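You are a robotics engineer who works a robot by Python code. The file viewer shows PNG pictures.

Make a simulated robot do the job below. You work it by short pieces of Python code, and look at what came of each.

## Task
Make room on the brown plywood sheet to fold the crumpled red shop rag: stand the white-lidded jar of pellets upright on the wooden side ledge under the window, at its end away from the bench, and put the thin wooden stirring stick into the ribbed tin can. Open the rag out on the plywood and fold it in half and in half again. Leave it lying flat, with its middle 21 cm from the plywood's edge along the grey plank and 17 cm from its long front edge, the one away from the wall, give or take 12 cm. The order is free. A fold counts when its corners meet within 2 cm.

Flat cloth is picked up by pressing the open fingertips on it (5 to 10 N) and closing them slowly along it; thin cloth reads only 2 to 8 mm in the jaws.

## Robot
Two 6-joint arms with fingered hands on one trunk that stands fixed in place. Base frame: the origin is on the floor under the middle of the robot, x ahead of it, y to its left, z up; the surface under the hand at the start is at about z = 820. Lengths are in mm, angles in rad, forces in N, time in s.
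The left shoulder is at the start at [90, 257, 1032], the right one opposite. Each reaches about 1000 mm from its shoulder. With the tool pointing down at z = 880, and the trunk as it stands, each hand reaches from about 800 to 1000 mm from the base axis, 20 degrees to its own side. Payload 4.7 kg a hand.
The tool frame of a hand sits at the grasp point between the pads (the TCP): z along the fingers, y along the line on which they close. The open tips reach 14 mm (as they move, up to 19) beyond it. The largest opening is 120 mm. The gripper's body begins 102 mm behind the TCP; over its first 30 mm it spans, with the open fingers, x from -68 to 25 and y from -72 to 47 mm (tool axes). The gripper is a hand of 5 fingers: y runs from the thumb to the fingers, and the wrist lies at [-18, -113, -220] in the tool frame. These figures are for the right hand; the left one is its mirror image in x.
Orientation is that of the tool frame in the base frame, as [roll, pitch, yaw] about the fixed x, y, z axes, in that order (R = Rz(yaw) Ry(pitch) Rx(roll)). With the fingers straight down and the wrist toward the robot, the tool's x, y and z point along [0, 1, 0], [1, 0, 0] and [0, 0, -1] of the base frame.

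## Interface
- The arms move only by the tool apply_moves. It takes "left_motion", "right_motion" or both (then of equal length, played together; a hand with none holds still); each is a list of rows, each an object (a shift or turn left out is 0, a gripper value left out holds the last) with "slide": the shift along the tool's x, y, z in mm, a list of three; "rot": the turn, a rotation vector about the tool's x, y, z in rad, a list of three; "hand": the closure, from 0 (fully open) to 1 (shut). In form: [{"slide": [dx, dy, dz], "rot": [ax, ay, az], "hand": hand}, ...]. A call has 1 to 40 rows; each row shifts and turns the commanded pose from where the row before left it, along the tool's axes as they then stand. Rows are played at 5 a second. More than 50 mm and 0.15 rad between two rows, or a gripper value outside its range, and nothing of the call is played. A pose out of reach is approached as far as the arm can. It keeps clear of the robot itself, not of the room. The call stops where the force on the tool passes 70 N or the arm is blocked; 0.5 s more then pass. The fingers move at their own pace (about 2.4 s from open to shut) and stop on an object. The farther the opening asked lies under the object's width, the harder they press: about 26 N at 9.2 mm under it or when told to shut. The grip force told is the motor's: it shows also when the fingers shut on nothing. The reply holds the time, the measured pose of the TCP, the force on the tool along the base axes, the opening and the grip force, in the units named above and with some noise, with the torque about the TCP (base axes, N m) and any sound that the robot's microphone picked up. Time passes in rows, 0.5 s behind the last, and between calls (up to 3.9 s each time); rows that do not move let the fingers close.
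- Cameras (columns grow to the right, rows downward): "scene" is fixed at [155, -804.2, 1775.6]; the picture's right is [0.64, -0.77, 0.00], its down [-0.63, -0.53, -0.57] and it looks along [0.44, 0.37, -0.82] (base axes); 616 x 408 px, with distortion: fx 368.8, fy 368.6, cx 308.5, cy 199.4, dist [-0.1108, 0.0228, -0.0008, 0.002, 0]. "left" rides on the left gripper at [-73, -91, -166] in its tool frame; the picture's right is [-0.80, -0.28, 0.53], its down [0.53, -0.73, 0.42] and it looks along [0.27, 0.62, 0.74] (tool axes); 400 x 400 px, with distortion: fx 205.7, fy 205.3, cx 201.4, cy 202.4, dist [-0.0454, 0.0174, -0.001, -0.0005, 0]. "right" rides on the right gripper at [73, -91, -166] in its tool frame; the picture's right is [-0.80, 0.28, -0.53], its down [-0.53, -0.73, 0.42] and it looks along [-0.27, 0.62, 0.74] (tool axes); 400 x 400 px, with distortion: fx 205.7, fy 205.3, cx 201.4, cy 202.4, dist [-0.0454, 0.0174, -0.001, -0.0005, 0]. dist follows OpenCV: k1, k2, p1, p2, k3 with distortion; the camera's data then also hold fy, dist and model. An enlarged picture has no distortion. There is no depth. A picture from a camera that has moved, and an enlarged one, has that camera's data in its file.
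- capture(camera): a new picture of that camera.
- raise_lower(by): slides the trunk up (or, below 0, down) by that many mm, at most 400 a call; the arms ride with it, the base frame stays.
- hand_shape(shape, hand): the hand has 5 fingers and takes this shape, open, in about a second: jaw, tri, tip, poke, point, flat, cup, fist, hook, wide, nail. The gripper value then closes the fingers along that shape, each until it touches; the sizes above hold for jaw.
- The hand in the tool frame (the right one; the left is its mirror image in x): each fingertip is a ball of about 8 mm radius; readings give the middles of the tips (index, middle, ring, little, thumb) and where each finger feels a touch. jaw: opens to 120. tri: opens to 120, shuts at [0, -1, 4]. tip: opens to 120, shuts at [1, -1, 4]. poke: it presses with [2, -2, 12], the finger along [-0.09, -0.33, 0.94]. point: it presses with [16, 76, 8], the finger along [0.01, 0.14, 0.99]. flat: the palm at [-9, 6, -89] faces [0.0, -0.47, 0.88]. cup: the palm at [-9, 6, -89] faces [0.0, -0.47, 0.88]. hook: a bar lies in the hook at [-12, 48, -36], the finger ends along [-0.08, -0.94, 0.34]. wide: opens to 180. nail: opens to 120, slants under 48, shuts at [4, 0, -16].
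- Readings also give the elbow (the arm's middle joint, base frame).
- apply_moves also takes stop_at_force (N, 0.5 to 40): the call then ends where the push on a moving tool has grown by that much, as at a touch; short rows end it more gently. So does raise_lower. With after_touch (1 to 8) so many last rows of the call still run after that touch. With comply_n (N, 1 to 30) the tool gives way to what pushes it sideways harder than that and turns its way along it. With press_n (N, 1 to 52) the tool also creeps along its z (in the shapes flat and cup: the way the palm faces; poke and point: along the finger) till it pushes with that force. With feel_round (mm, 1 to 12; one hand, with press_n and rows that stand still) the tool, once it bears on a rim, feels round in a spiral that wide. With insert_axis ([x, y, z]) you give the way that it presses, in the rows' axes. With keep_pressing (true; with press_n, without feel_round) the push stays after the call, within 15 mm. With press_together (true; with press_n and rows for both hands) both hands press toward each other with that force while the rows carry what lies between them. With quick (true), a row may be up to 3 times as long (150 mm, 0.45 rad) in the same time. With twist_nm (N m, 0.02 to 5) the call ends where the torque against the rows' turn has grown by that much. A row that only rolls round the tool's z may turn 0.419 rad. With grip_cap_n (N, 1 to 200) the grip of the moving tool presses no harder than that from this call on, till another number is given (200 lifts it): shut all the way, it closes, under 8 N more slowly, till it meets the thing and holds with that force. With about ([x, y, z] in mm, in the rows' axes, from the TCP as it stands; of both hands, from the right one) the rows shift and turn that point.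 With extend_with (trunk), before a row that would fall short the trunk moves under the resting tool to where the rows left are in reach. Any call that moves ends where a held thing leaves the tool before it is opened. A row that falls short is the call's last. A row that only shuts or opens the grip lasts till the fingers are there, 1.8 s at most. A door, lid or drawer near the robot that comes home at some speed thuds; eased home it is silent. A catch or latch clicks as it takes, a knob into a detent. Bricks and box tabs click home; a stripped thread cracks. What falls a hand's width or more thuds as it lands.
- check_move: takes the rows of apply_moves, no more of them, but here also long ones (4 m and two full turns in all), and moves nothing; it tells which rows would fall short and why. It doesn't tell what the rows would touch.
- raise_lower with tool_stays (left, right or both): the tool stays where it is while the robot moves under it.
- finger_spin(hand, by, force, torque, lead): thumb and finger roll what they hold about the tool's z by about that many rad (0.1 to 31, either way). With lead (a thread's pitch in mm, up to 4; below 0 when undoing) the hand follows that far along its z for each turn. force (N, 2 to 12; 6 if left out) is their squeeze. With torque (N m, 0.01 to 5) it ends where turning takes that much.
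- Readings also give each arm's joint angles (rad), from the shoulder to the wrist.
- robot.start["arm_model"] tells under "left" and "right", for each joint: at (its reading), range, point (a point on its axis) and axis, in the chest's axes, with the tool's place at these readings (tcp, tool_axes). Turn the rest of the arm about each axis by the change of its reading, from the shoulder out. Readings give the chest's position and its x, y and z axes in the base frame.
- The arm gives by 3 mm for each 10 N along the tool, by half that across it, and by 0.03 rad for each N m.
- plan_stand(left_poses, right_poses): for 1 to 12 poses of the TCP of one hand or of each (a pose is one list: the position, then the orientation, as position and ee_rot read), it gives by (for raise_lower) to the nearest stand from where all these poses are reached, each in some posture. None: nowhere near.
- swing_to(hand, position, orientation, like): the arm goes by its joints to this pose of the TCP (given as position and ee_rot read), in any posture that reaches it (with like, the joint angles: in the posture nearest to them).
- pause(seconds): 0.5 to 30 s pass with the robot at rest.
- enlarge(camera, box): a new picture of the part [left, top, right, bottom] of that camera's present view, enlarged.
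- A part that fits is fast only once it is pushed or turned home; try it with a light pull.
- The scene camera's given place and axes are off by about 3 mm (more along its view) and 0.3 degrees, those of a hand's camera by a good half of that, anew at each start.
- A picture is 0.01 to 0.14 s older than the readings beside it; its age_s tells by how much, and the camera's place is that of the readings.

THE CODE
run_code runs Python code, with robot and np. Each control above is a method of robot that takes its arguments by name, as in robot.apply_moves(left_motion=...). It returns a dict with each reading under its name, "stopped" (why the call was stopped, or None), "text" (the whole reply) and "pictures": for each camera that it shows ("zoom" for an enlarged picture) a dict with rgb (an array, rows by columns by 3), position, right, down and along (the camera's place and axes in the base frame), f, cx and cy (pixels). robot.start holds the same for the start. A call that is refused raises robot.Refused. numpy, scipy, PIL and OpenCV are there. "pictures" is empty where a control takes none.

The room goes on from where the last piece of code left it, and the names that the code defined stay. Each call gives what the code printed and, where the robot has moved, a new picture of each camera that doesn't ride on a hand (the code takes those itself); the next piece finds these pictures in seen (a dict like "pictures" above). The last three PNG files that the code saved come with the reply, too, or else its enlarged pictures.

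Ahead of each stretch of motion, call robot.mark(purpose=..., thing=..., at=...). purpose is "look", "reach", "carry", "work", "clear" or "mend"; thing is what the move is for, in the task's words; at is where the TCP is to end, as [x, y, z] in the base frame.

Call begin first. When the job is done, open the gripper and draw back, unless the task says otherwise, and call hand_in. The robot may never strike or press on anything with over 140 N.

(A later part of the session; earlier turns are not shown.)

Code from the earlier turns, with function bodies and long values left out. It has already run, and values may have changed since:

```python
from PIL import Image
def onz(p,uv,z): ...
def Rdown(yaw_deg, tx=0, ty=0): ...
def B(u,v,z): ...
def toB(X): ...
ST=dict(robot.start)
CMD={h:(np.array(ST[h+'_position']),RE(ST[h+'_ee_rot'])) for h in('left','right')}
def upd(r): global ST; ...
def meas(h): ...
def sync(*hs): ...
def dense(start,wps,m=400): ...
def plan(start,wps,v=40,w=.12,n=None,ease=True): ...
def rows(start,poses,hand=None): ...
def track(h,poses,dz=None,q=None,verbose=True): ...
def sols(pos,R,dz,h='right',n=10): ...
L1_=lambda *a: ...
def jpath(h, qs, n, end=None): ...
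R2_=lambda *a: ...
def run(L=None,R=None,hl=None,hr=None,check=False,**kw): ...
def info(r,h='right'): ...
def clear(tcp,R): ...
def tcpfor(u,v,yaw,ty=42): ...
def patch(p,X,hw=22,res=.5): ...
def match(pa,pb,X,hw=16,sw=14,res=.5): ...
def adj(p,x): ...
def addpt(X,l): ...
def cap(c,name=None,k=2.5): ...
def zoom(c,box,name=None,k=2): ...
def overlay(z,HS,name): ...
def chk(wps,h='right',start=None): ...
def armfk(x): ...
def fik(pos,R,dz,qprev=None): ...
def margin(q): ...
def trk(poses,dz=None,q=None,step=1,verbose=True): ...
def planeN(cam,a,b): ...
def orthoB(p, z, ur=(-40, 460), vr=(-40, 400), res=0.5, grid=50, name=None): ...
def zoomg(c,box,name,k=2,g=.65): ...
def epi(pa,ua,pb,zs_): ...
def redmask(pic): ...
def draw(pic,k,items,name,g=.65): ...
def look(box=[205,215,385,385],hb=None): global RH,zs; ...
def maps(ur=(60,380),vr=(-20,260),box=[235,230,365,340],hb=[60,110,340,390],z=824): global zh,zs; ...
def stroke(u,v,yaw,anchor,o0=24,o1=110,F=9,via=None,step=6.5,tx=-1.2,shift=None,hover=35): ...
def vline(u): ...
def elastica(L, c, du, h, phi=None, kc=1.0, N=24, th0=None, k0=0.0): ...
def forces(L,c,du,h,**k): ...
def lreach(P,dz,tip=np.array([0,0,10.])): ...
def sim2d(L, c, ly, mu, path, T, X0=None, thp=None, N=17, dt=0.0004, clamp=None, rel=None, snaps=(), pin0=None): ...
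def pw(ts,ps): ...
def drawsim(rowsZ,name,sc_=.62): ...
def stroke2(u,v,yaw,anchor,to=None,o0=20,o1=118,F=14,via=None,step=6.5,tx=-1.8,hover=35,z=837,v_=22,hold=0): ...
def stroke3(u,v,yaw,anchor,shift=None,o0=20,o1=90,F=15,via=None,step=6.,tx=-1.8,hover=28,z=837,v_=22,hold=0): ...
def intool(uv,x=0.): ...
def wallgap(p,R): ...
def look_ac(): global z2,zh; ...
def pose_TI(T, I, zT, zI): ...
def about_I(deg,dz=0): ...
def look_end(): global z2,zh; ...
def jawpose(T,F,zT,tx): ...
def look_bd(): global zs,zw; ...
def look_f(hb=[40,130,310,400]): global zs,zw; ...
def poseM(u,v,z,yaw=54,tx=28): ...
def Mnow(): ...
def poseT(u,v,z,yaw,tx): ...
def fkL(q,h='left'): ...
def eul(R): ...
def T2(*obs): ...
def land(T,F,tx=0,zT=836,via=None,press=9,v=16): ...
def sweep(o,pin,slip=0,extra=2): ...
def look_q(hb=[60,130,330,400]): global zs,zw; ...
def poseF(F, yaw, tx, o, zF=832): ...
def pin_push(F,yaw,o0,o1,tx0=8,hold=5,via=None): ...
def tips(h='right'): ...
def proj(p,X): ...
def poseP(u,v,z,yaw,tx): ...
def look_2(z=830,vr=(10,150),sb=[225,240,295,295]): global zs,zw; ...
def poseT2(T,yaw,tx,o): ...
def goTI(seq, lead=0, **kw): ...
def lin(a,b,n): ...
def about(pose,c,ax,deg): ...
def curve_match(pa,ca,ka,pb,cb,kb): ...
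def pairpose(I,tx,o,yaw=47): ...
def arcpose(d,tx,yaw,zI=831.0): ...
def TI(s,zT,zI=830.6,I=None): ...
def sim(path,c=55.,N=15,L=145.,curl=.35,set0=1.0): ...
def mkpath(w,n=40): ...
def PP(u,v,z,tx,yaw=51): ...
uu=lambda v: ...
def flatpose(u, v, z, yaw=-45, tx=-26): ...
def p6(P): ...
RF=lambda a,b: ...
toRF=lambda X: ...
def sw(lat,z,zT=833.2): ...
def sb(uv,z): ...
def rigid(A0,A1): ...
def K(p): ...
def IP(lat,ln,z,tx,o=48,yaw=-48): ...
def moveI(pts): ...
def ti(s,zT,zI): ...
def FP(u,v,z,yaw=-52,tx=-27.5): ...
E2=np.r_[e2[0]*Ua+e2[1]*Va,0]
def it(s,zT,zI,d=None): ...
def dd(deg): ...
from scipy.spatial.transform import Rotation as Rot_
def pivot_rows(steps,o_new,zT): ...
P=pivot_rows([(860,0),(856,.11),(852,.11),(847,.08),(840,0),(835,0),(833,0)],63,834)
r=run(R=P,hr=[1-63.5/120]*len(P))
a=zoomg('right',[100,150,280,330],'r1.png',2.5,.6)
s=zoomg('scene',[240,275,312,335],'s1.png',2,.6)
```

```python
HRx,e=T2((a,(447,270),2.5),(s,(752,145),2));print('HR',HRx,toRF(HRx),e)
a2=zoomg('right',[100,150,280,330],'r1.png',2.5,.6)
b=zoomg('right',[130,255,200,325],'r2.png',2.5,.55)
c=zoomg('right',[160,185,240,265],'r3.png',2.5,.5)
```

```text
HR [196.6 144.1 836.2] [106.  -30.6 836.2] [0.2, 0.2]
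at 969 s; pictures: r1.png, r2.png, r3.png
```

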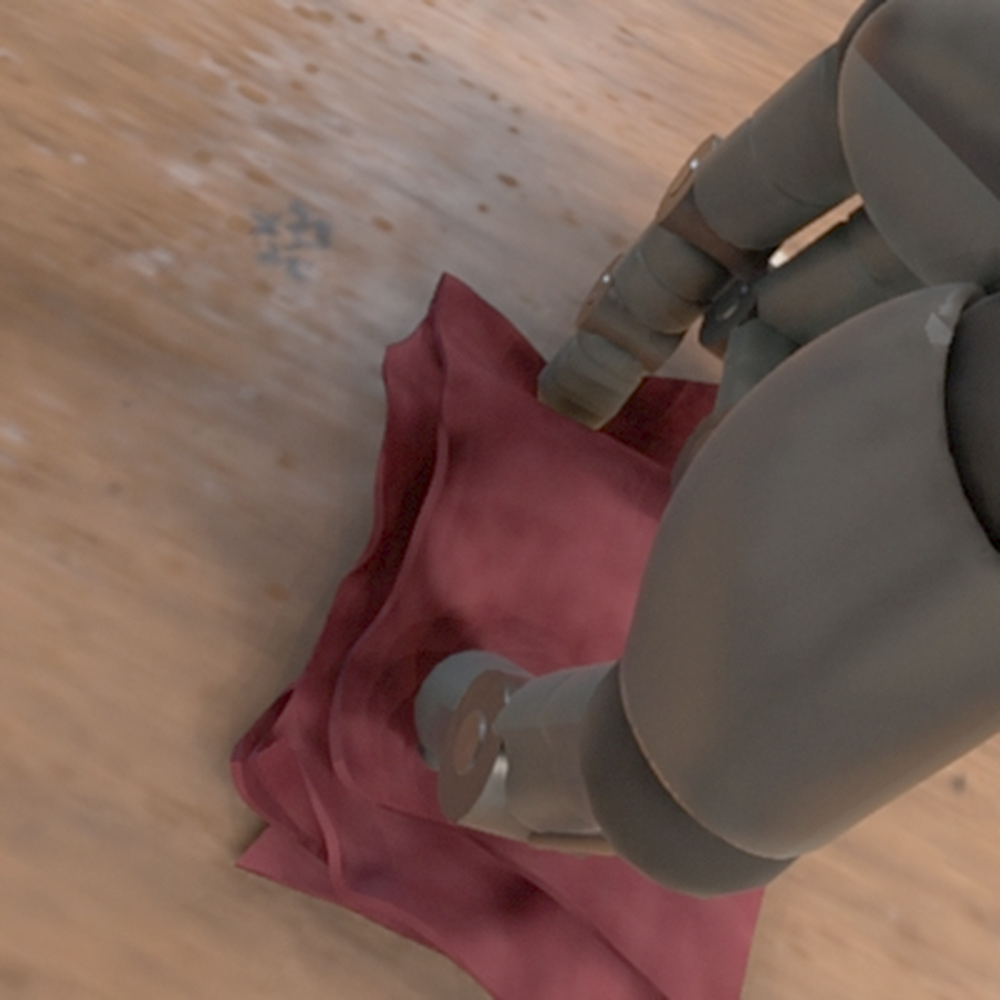

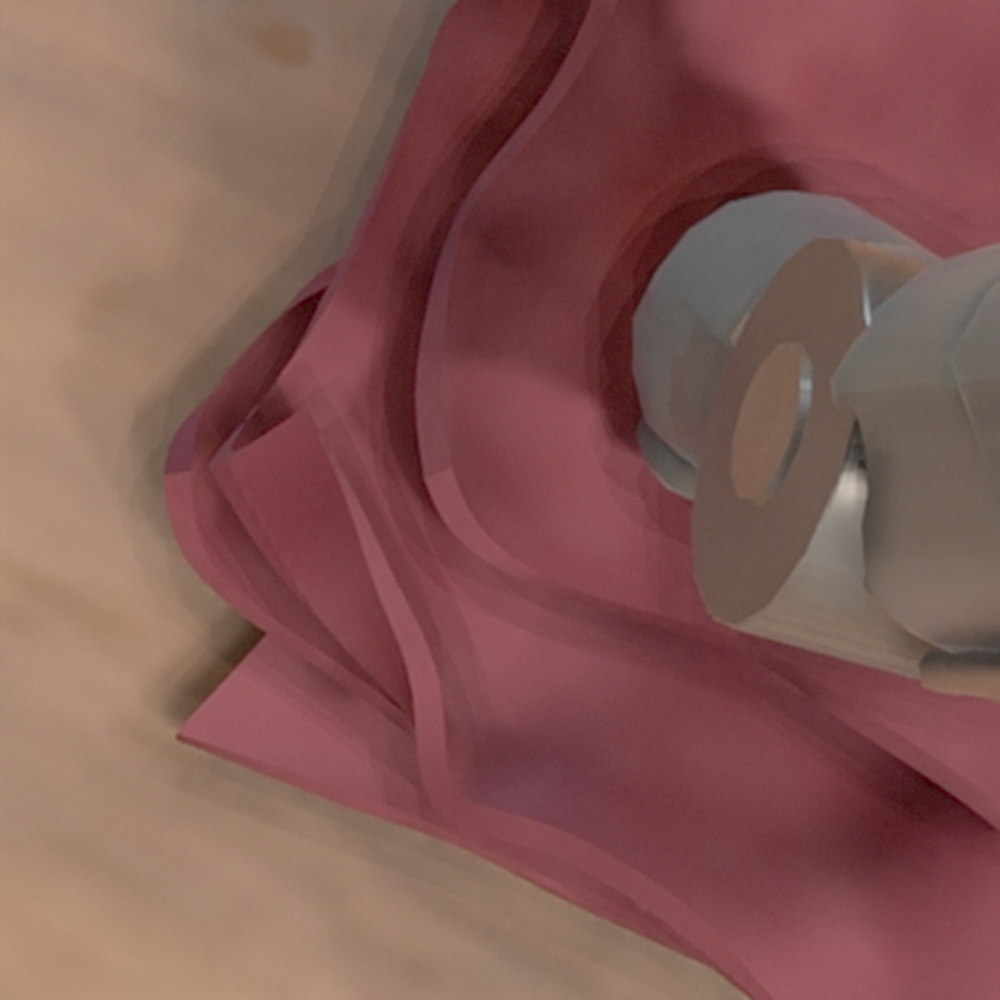

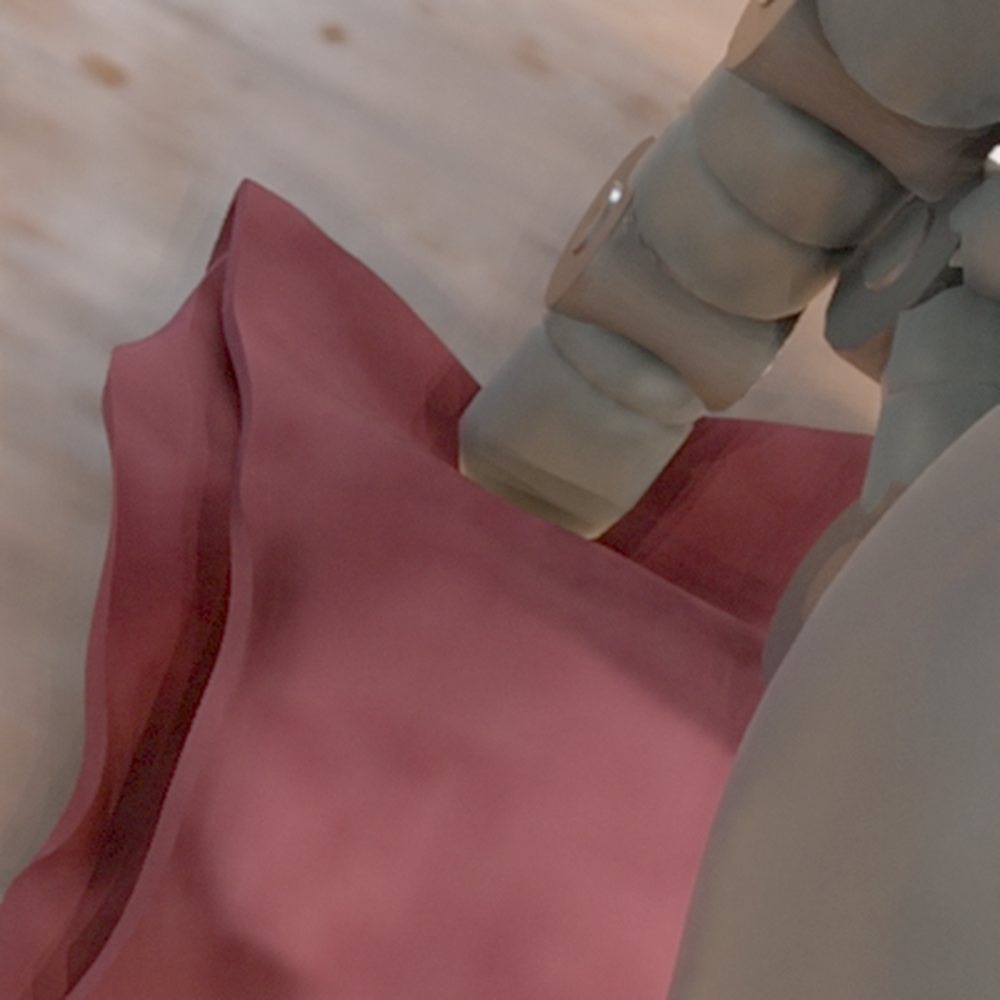

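```python
for i in range(8):
    r=upd(robot.pause(seconds=0.5 if i<2 else 1.5))
    print(r['t'],ST['right_opening'],ST['right_grasp_force'],ST['right_mean force'],[toRF(t) for t in tips()[[0,4]]])
    if ST['right_opening']<58: break
a=zoomg('right',[100,150,280,330],'r1.png',2.5,.6)
```

```text
969.2 49.6 0.2 [0.18, 0.07, 1.83] [array([ 97.7,   5.6, 834.7]), array([ 34.4,  17. , 836.2])]
at 969 s; pictures: scene, r1.png
```

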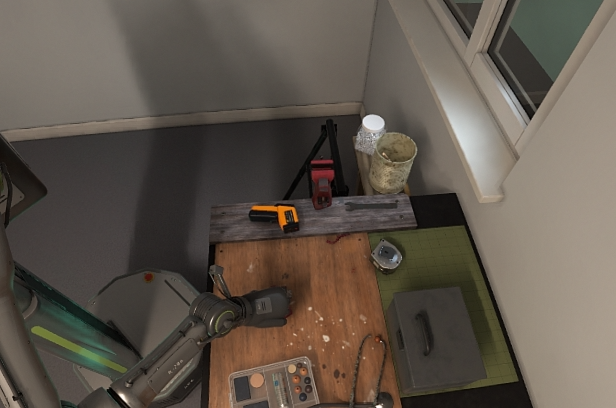

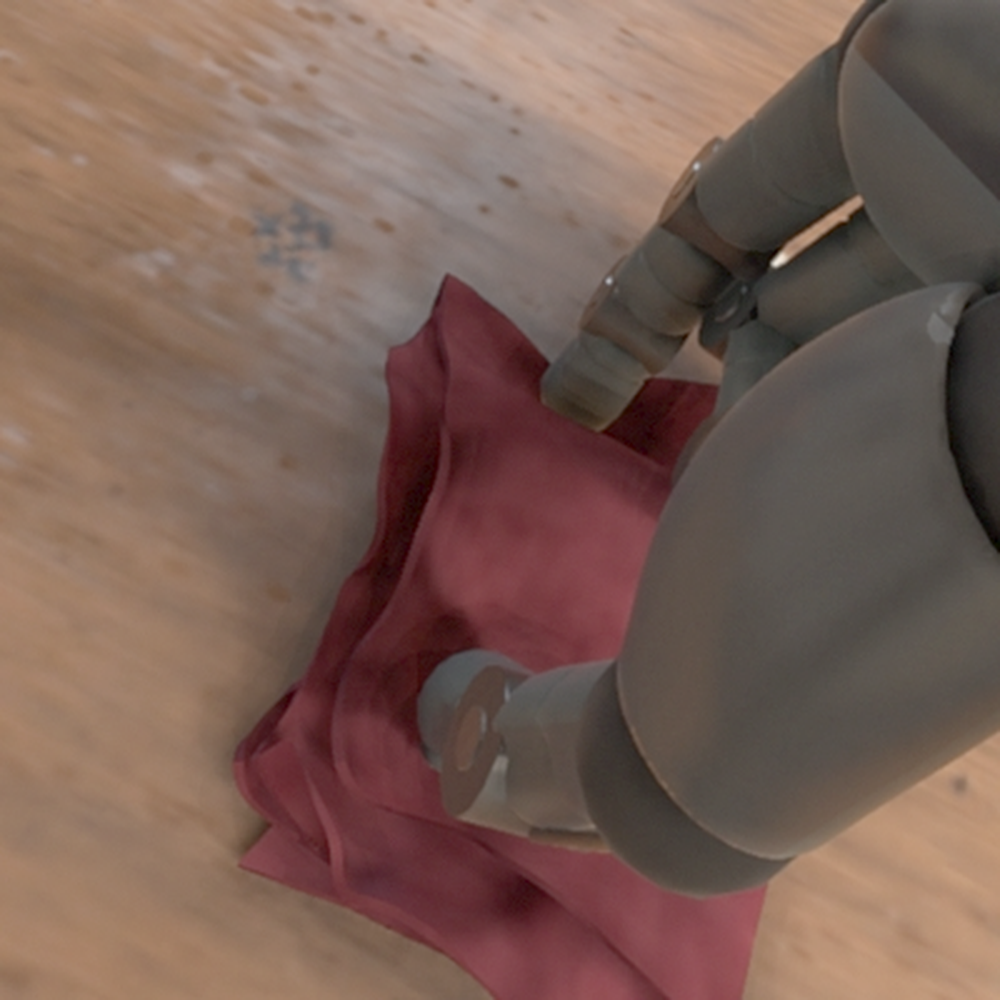

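```python
sync('right');p0,R0=CMD['right']
tgt=(B(85,150,905),Rdown(-42,tx=-8))
P=[(p0+[0,0,z],R0) for z in (5,14,26,40)]
P+=plan(P[-1],[(B(130,170,900),Rdown(-40,tx=-5)),tgt],v=25,w=.1)
robot.mark(purpose='clear',thing='red shop rag',at=list(map(float,tgt[0])))
if run(R=P,check=True):
    r=run(R=P)
    a=zoomg('right',[130,130,290,290],'r1.png',2.5,.6)
    s=zoomg('scene',[240,275,312,335],'s1.png',2,.6)
```

```text
every row is in reach
EXTRA {"right joints allow a turn about the tool's z of": [1.222, -2.967]}
right pos [ 319.  -438.   905.3] B [ 85.56 152.03 905.3 ] cmd-meas [ 1.04  1.83 -0.3 ] rot err 0.007 F [0.2, 0.0, -0.1] open 60.8 grip 0.0 q [-0.52, 0.23, 0.0, 2.31, -0.3, -1.2, 0.79] dz 440 stopped None
at 972 s; pictures: scene, r1.png, s1.png
```

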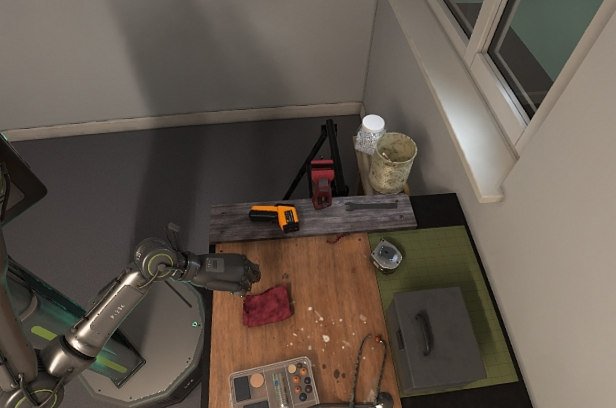

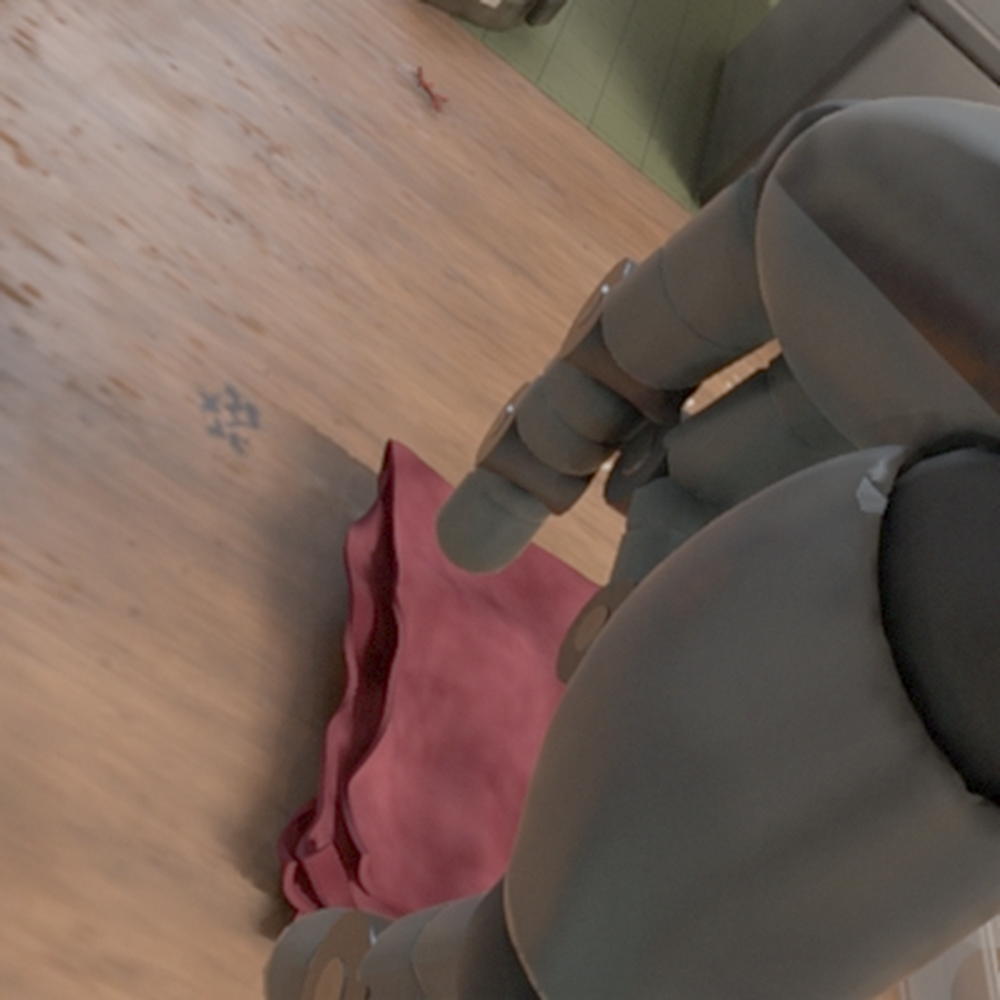

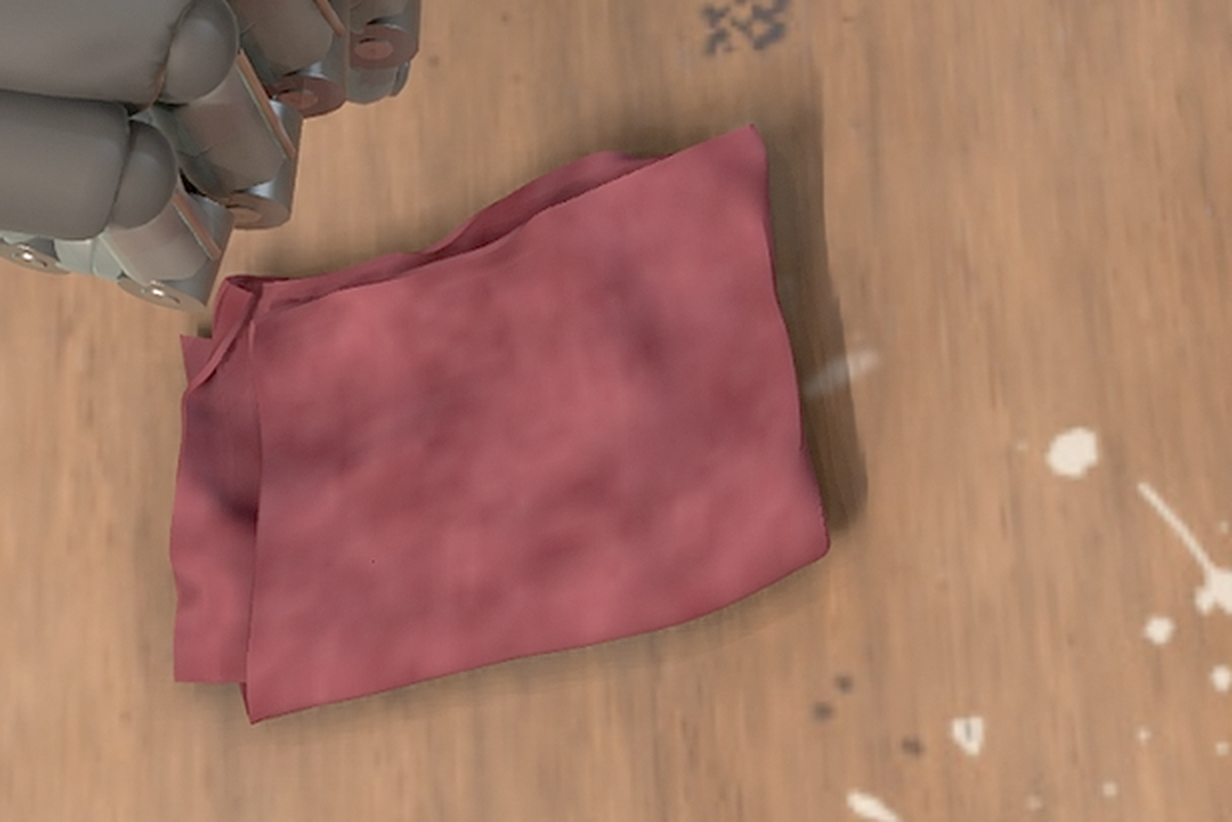

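```python
b=zoomg('right',[165,250,200,285],'r2.png',2.5,.55)
s2=zoomg('scene',[236,286,260,306],'s2.png',2,.55)
HRx,e=T2((a,(391,439),2.5),(s,(752,125),2));print('HR',HRx,toRF(HRx),e)
```

```text
HR [197.1 144.  846. ] [106.5 -30.7 846. ] [0.1, 0.1]
at 972 s; pictures: r2.png, s2.png
```

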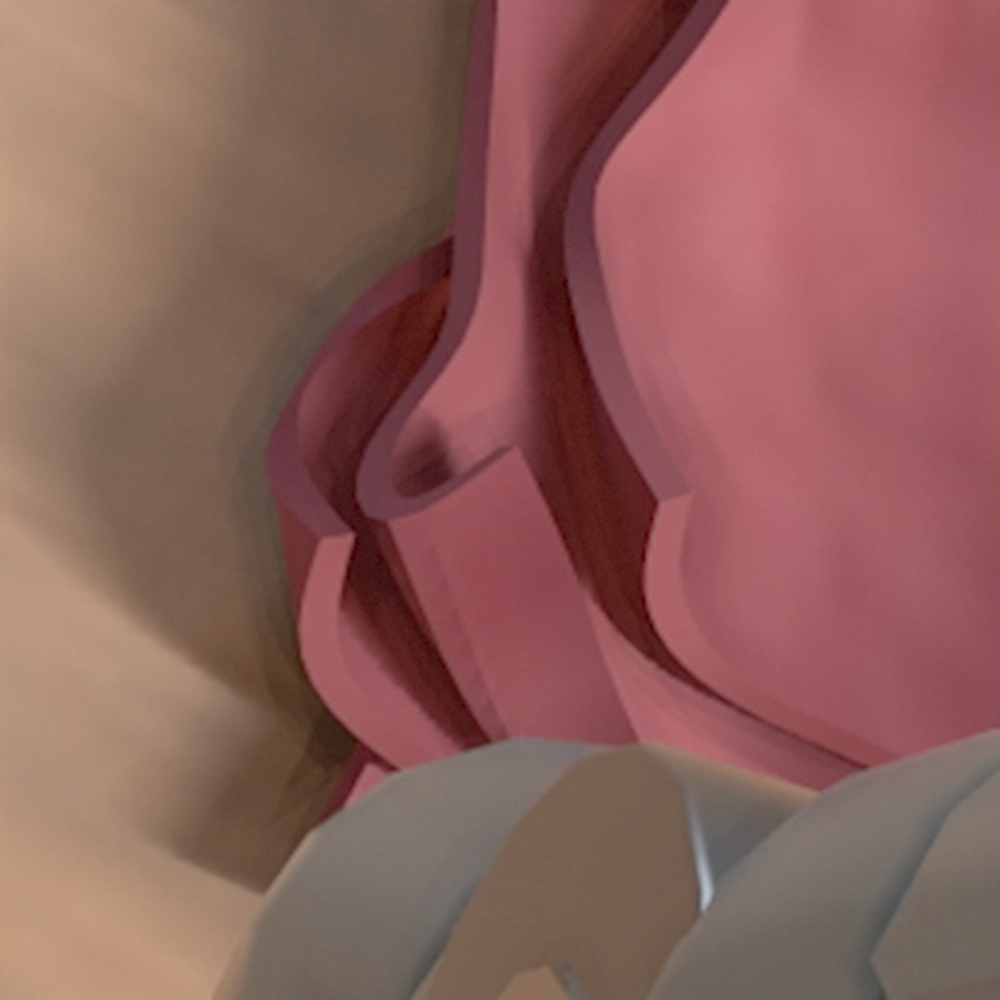

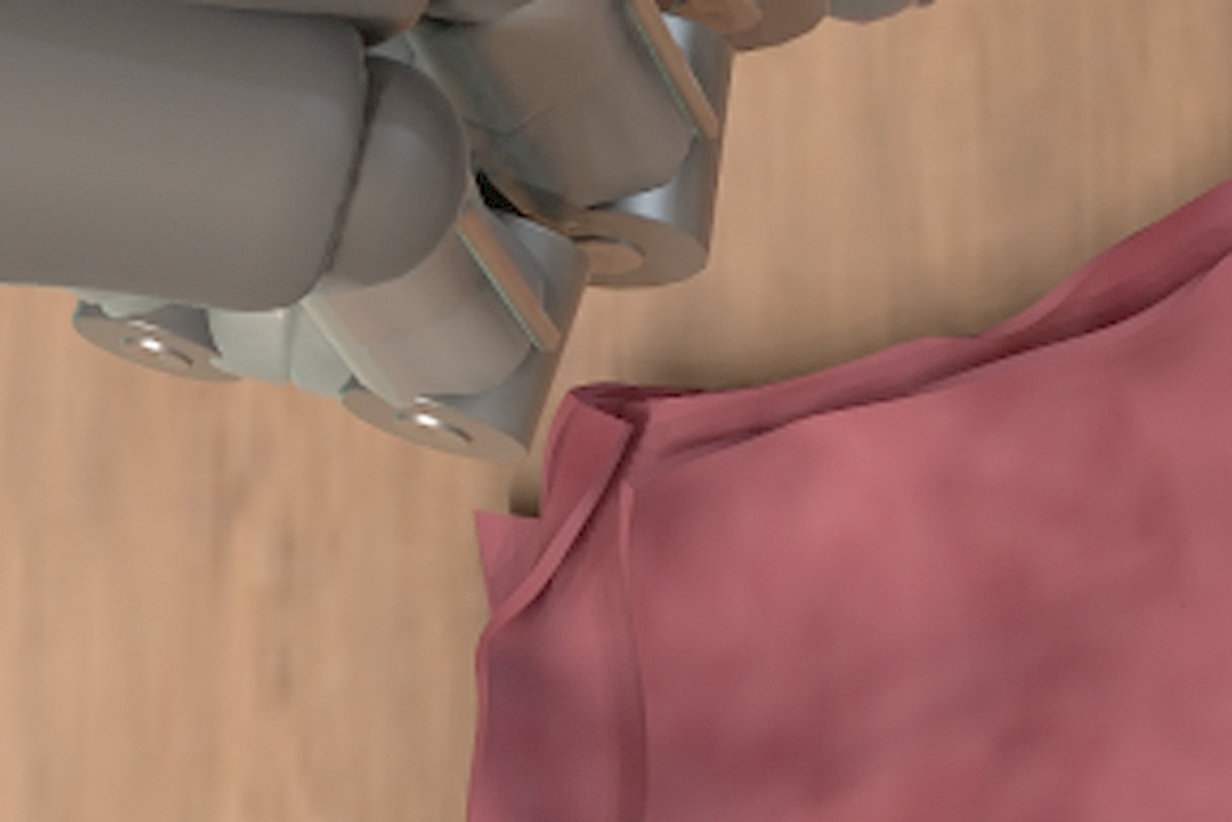

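```python
Cx,e=T2((b,(672,497),2.5),(s2,(625,483),2));print('C',Cx,toRF(Cx),e)
Ax,e=T2((b,(510,448),2.5),(s2,(631,424),2));print('A',Ax,toRF(Ax),e)
Bx,e=T2((b,(337,535),2.5),(s2,(570,400),2));print('B?',Bx,toRF(Bx),e)
for z in (823,826,829): X=toB(onz(s2,np.array((476,511))/2,z));print('D',np.round(X,1),toRF(X))
for z in (836,840,844): X=toB(onz(b,np.array((337,535))/2.5,z));print('B',np.round(X,1),toRF(X))
for uv in [(829,550),(251,722),(176,681)]: print(toRF(toB(onz(s,np.array(uv)/2,830))))
```

```text
C [ 96.3 174.8 842.8] [  7.5   5.3 842.8] [0.0, 0.0]
A [ 96.3 168.  839.6] [  7.1  -1.5 839.6] [0.1, 0.1]
B? [ 90.2 163.5 835.9] [  0.8  -5.6 835.9] [0.2, 0.2]
D [ 79.4 168.9 823. ] [ -9.7   0.3 823. ]
D [ 79.9 170.  826. ] [ -9.2   1.4 826. ]
D [ 80.3 171.1 829. ] [ -8.6   2.5 829. ]
B [ 90.3 163.3 836. ] [  0.9  -5.8 836. ]
B [ 88.1 161.9 840. ] [ -1.4  -7.2 840. ]
B [ 85.9 160.4 844. ] [ -3.7  -8.5 844. ]
[120.8  50.4 830. ]
[ 10.2  79.2 830. ]
[ -4.7  71.  830. ]
at 972 s; pictures: none, as the robot has not moved
```

```python
h=robot.capture(camera='right');hp=h['pictures']['right']
Image.fromarray(hp['rgb']).resize((1000,1000),Image.LANCZOS).save('r1.png')
s3=zoomg('scene',[190,285,250,335],'s2.png',2,.55)
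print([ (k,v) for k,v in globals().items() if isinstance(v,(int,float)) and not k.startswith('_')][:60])
```

```text
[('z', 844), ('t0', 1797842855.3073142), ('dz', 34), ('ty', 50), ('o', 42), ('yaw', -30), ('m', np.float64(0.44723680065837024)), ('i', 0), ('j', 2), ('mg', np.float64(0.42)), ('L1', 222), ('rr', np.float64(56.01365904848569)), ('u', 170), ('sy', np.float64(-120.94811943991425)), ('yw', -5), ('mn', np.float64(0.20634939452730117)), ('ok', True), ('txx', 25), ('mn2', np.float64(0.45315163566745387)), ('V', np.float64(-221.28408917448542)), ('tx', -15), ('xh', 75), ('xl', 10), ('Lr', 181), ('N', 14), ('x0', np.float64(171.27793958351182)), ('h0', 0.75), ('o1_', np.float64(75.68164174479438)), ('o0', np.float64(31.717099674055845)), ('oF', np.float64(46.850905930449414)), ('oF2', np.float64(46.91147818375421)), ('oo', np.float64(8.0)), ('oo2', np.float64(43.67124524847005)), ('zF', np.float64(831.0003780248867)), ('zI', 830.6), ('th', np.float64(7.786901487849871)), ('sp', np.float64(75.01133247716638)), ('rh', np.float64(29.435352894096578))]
at 972 s; pictures: r1.png, s2.png
```

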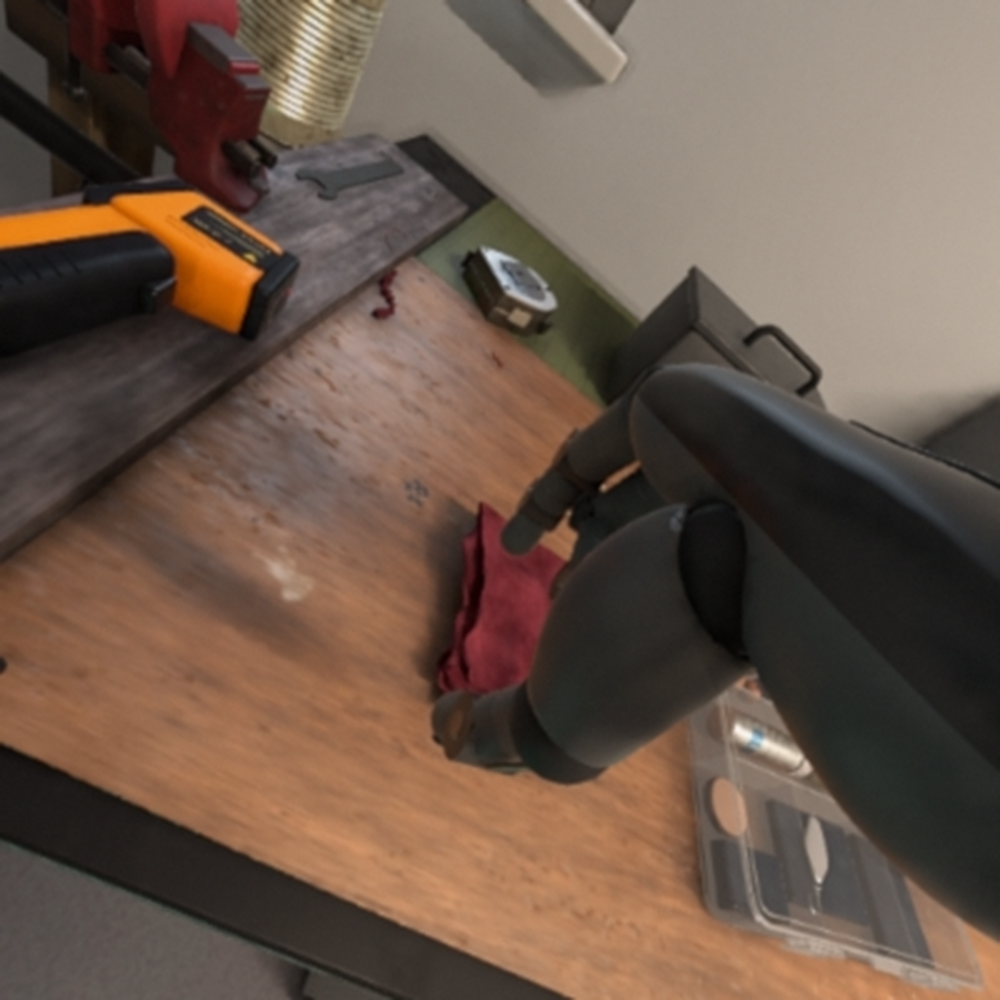

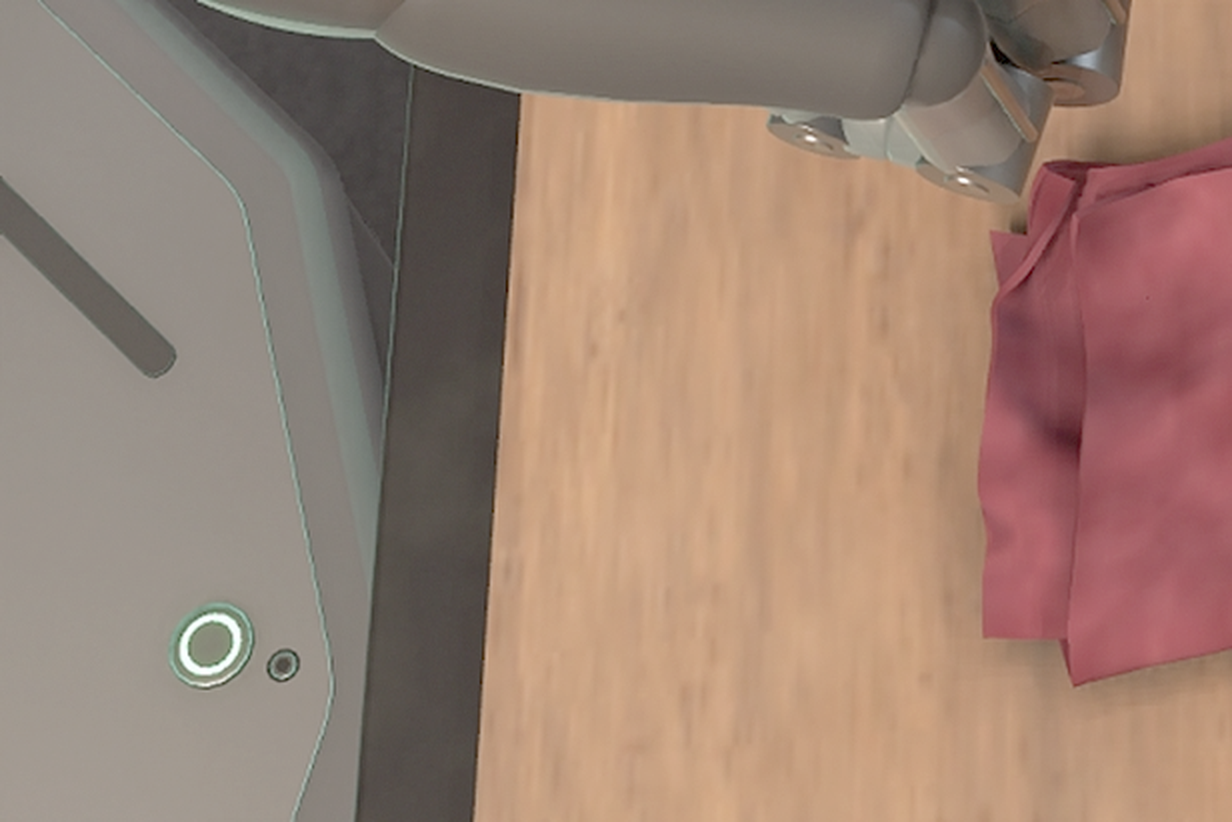

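```python
for uv in [(512,240),(398,240),(490,560),(372,560)]:
    print(uv,[np.round(toB(onz(s3,np.array(uv)/2,z)),1) for z in (820,817)])
e_=zoomg('right',[60,320,160,400],'r2.png',2.5,.55)
def IPB(u,v,z,tx,o,yaw):
    R=Rdown(yaw,tx=tx);return (B(u,v,z)-R@np.array([0.5,o/2+8.3,5.]),R)
for yaw in (-66,-58,-50):
    W=[IPB(101,178,865,18,26,yaw),IPB(101,178,834,18,26,yaw),IPB(-8,178,834,18,26,yaw),IPB(-8,178,834,-35,20,yaw),IPB(-8,178,834,0,6,yaw)]
    print(yaw,run(R=W,check=True))
```

```text
(512, 240) [array([ -2.9, 162.1, 820. ]), array([ -3.6, 161. , 817. ])]
(398, 240) [array([-22.4, 160.4, 820. ]), array([-23.2, 159.2, 817. ])]
(490, 560) [array([ -3. , 216.8, 820. ]), array([ -3.8, 215.8, 817. ])]
(372, 560) [array([-22.6, 215. , 820. ]), array([-23.4, 214.1, 817. ])]
right hand would fall short: row 4, 5 (row 4: the arm would meet the robot's body; short by 12.0 mm and 0.628 rad; another posture of the arm reaches the last pose; with extend_with the robot looks for a place from which the rows are in reach)
-66 False
right hand would fall short: row 4, 5 (row 4: the arm would meet the robot's body; short by 11.0 mm and 0.576 rad; another posture of the arm reaches the last pose; with extend_with the robot looks for a place from which the rows are in reach)
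-58 False
right hand would fall short: row 4, 5 (row 4: the arm would meet the robot's body; short by 9.0 mm and 0.506 rad; another posture of the arm reaches the last pose; with extend_with the robot looks for a place from which the rows are in reach)
-50 False
at 972 s; pictures: scene, r2.png
```

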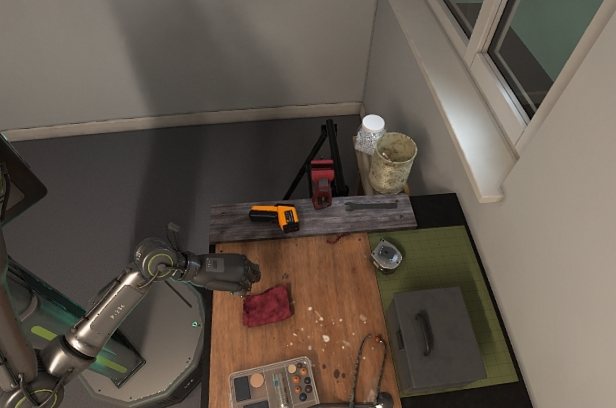

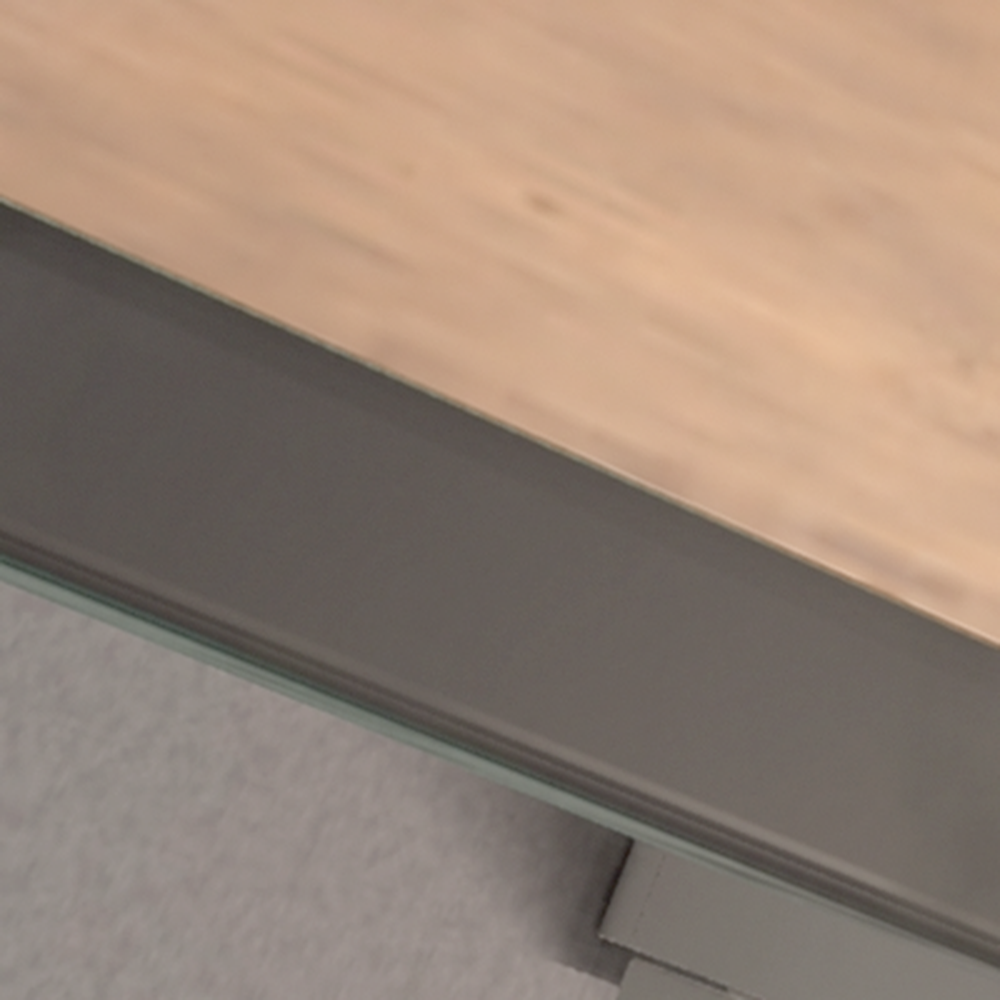

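```python
print(np.round(toB(np.array([0,0,0.])),0),np.round(toB(np.array([90,-257,1473.])),0))
import io,contextlib
def chk(W):
    r=robot.check_move(right_motion=rows(CMD['right'],W,None));return r['text'].split('\n')[0]
import re
for v in (70,130,200,270):
    for yaw in (-100,-80,-60,-40,-20,0):
        W=[IPB(60,v,870,15,26,yaw),IPB(-8,v,834,15,26,yaw)]+[IPB(-8,v,834,tx,20,yaw) for tx in (0,-10,-20,-30,-38)]
        t=chk(W);m_=re.search(r'short: row (\d+)',t)
        print(v,yaw,'ok' if t.startswith('every') else (m_.group(1), t[t.find('(')+1:t.find(';')][6:]),end=' | ')
    print()
```

```text
[-450.   68.    0.] [-204.  186. 1473.]
70 -100 ('2', " the arm would meet the robot's body") | 70 -80 ('2', " the arm would meet the robot's body") | 70 -60 ('2', " the arm would meet the robot's body") | 70 -40 ('3', " the arm would meet the robot's body") | 70 -20 ('4', " the arm would meet the robot's body") | 70 0 ok | 
130 -100 ('3', " the arm would meet the robot's body") | 130 -80 ('3', " the arm would meet the robot's body") | 130 -60 ('3', " the arm would meet the robot's body") | 130 -40 ('4', " the arm would meet the robot's body") | 130 -20 ('7', " the arm can't take that pose from this posture") | 130 0 ok | 
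200 -100 ('4', " the arm would meet the robot's body") | 200 -80 ('4', " the arm would meet the robot's body") | 200 -60 ('4', " the arm would meet the robot's body") | 200 -40 ('7', " the arm would meet the robot's body") | 200 -20 ('6', " the arm can't take that pose from this posture") | 200 0 ('7', ' joint 4 at its end (1 is at the shoulder)') | 
270 -100 ('5', " the arm would meet the robot's body") | 270 -80 ('5', " the arm would meet the robot's body") | 270 -60 ('6', " the arm would meet the robot's body") | 270 -40 ok | 270 -20 ok | 270 0 ('5', " the arm can't take that pose from this posture") |
at 972 s; pictures: scene
```

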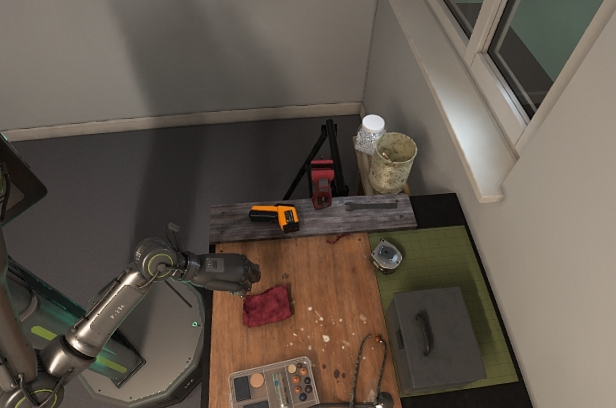

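```python
sync('right')
Ip=RF(12,8.5)
up=IPB(Ip[0],Ip[1],864,6,30,-62);dn=IPB(Ip[0],Ip[1],832.5,6,30,-62)
P=plan(CMD['right'],[up],v=18,w=.09)+[IPB(Ip[0],Ip[1],z,6,30,-62) for z in (856,849,843,838,834.5,832.5)]
n=len(P);H=list(np.interp(np.arange(n),[0,3],[52,30]))
robot.mark(purpose='mend',thing='red shop rag',at=list(map(float,dn[0])))
if run(R=P,check=True):
    r=run(R=P,hr=[1-h/120 for h in H]);info(r)
    print([toRF(t) for t in tips()[[0,4]]])
    b=zoomg('right',[160,195,240,275],'r2.png',2.5,.55)
    s=zoomg('scene',[230,275,302,335],'s1.png',2,.6)
```

```text
every row is in reach
EXTRA {"right joints allow a turn about the tool's z of": [0.698, -3.316]}
right pos [ 301.3 -447.7  841.2] B [ 79.9 171.4 841.2] cmd-meas [-1.23  0.28 -1.29] rot err 0.007 F [1.6, -0.4, 7.5] open 30.2 grip 0.0 q [-0.43, 0.27, 0.0, 2.14, -0.21, -1.46, 1.1] dz 441 stopped None
['right_ft_torque: [-0.14, -0.12, 0.02]', 'right_fingertips: [[-0.5, 22.1, 3.9], [-9.7, -5.4, -55.8], [-30.2, -8.2, -66.0], [-43.1, -10.2, -72.1], [0.3, -25.0, 4.0]]']
[array([ 11.8,   8.4, 835.1]), array([-33.5,  -3.5, 839.7])]
at 976 s; pictures: scene, r2.png, s1.png
```

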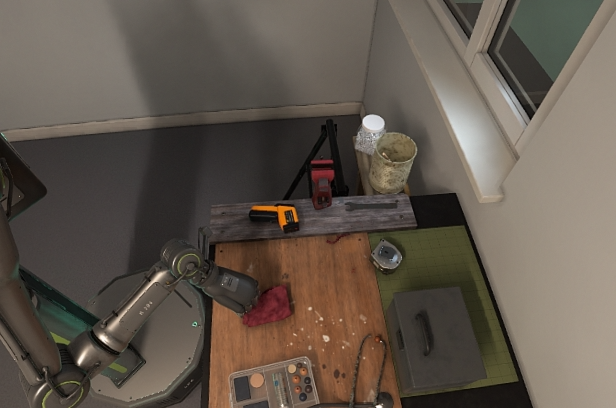

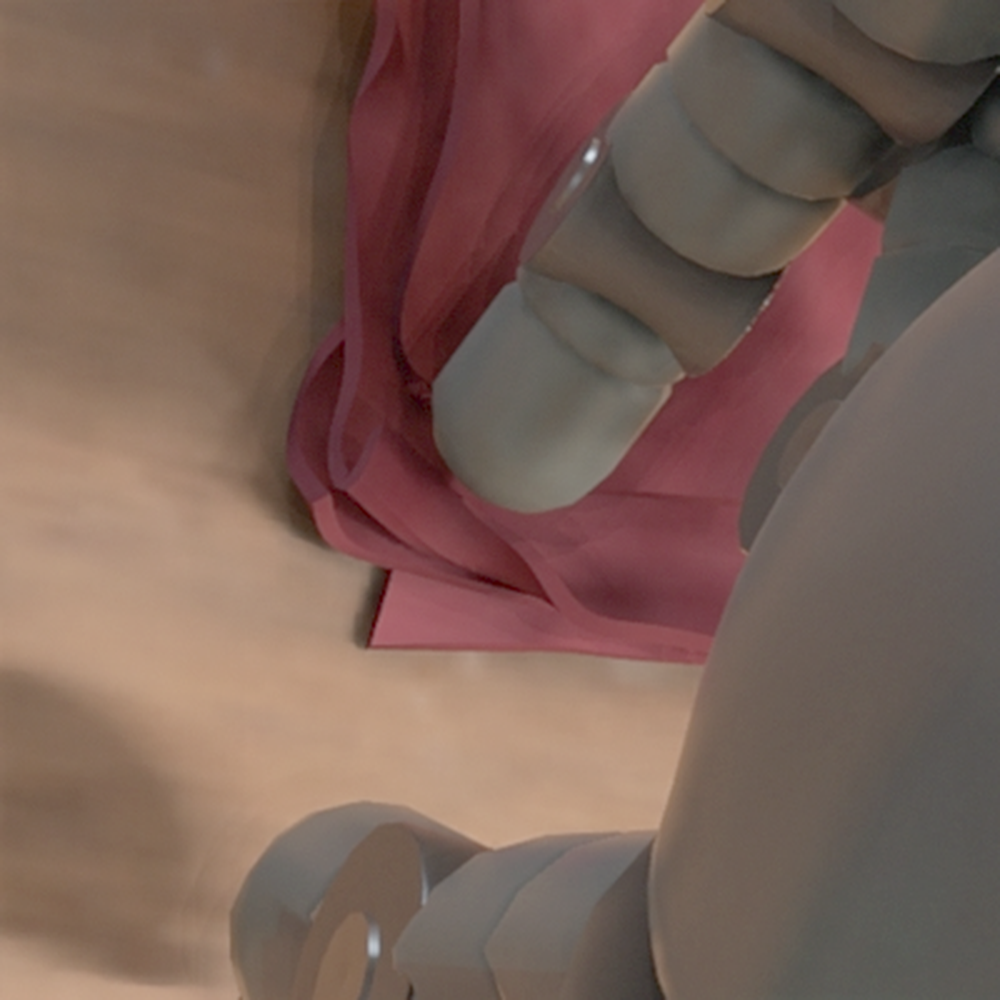

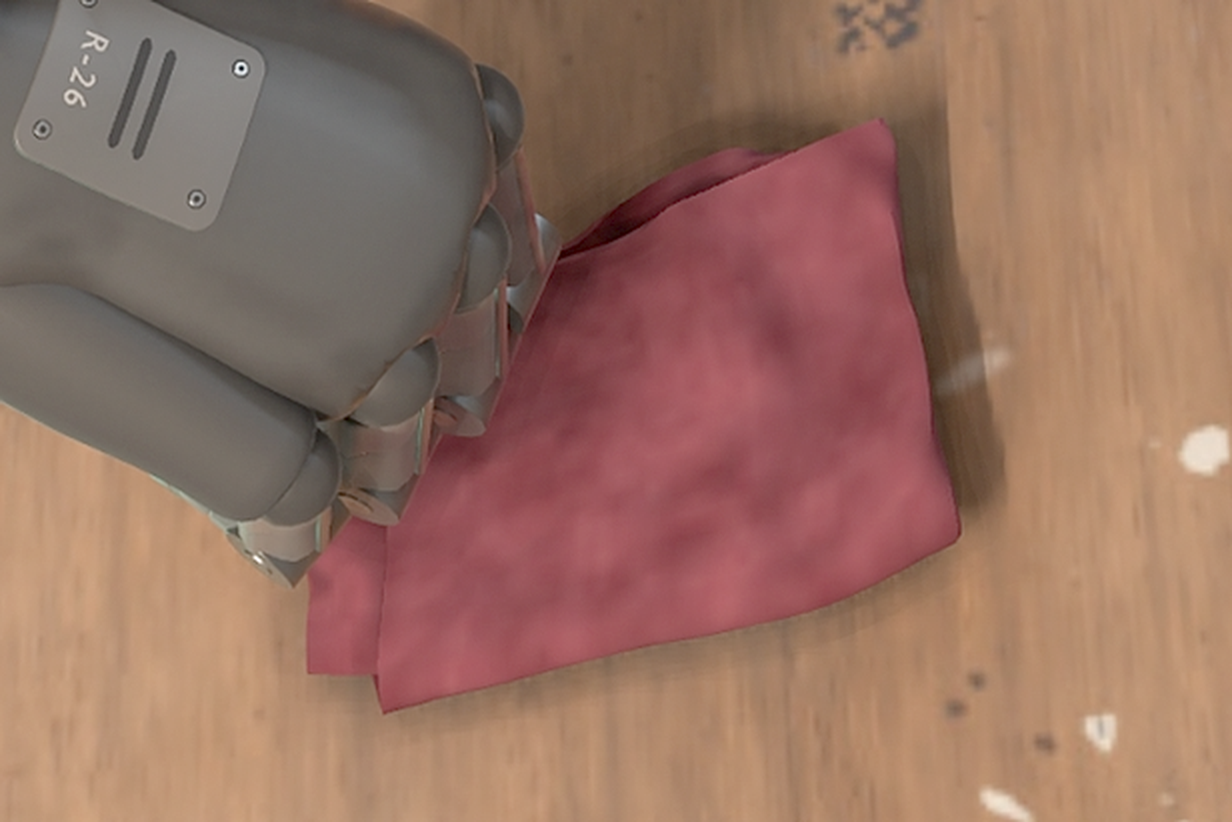

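```python
def relD(pic,uv,z=823.5):
    X=toB(onz(pic,np.array(uv)/2.5,z));t=tips();d=t[0][:2]-t[4][:2];d/=np.linalg.norm(d);w=X[:2]-t[0][:2]
    return np.round(X,1),round(float(w@d),1),round(float(np.cross(d,w)),1)
print(relD(b,(367,648)))
Ia=np.array([*Ip]);Ib=np.array([-8,236.])
def slideP(f0,f1,n,z=832.5):
    fs=np.linspace(0,1,n+1)[1:];fs=f0+(f1-f0)*(0.5-0.5*np.cos(np.pi*fs))*0.5+(f1-f0)*fs*0.5
    return [IPB(*(Ia+(Ib-Ia)*f),z,6,30,-62+24*f) for f in fs]
P=slideP(0,.6,10)
robot.mark(purpose='mend',thing='red shop rag',at=list(map(float,P[-1][0])))
if run(R=P,check=True):
    r=run(R=P);info(r)
    print(np.round(tips()[[0,4]],1))
    b=zoomg('right',[160,195,240,275],'r2.png',2.5,.55)
    s=zoomg('scene',[200,285,290,355],'s1.png',2,.6)
```

```text
(array([ 80.3, 169.6, 823.5]), -21.8, -1.9)
every row is in reach
EXTRA {"right joints allow a turn about the tool's z of": [1.047, -3.142]}
right pos [ 228.2 -427.6  840.6] B [ 14.   208.88 840.6 ] cmd-meas [-3.3  -1.62 -0.69] rot err 0.008 F [1.5, -0.9, 7.6] open 30.2 grip 0.1 q [-0.65, 0.26, 0.0, 2.23, -0.14, -1.22, 0.89] dz 440 stopped None
['right_ft_torque: [-0.15, -0.14, 0.01]', 'right_fingertips: [[0.0, 23.1, 5.4], [-9.7, -5.4, -55.8], [-30.2, -8.2, -66.0], [-43.1, -10.2, -72.1], [-0.3, -24.8, 3.5]]']
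[[ 36.4 210.  832.9]
 [-11.  207.9 839.6]]
at 978 s; pictures: scene, r2.png, s1.png
```

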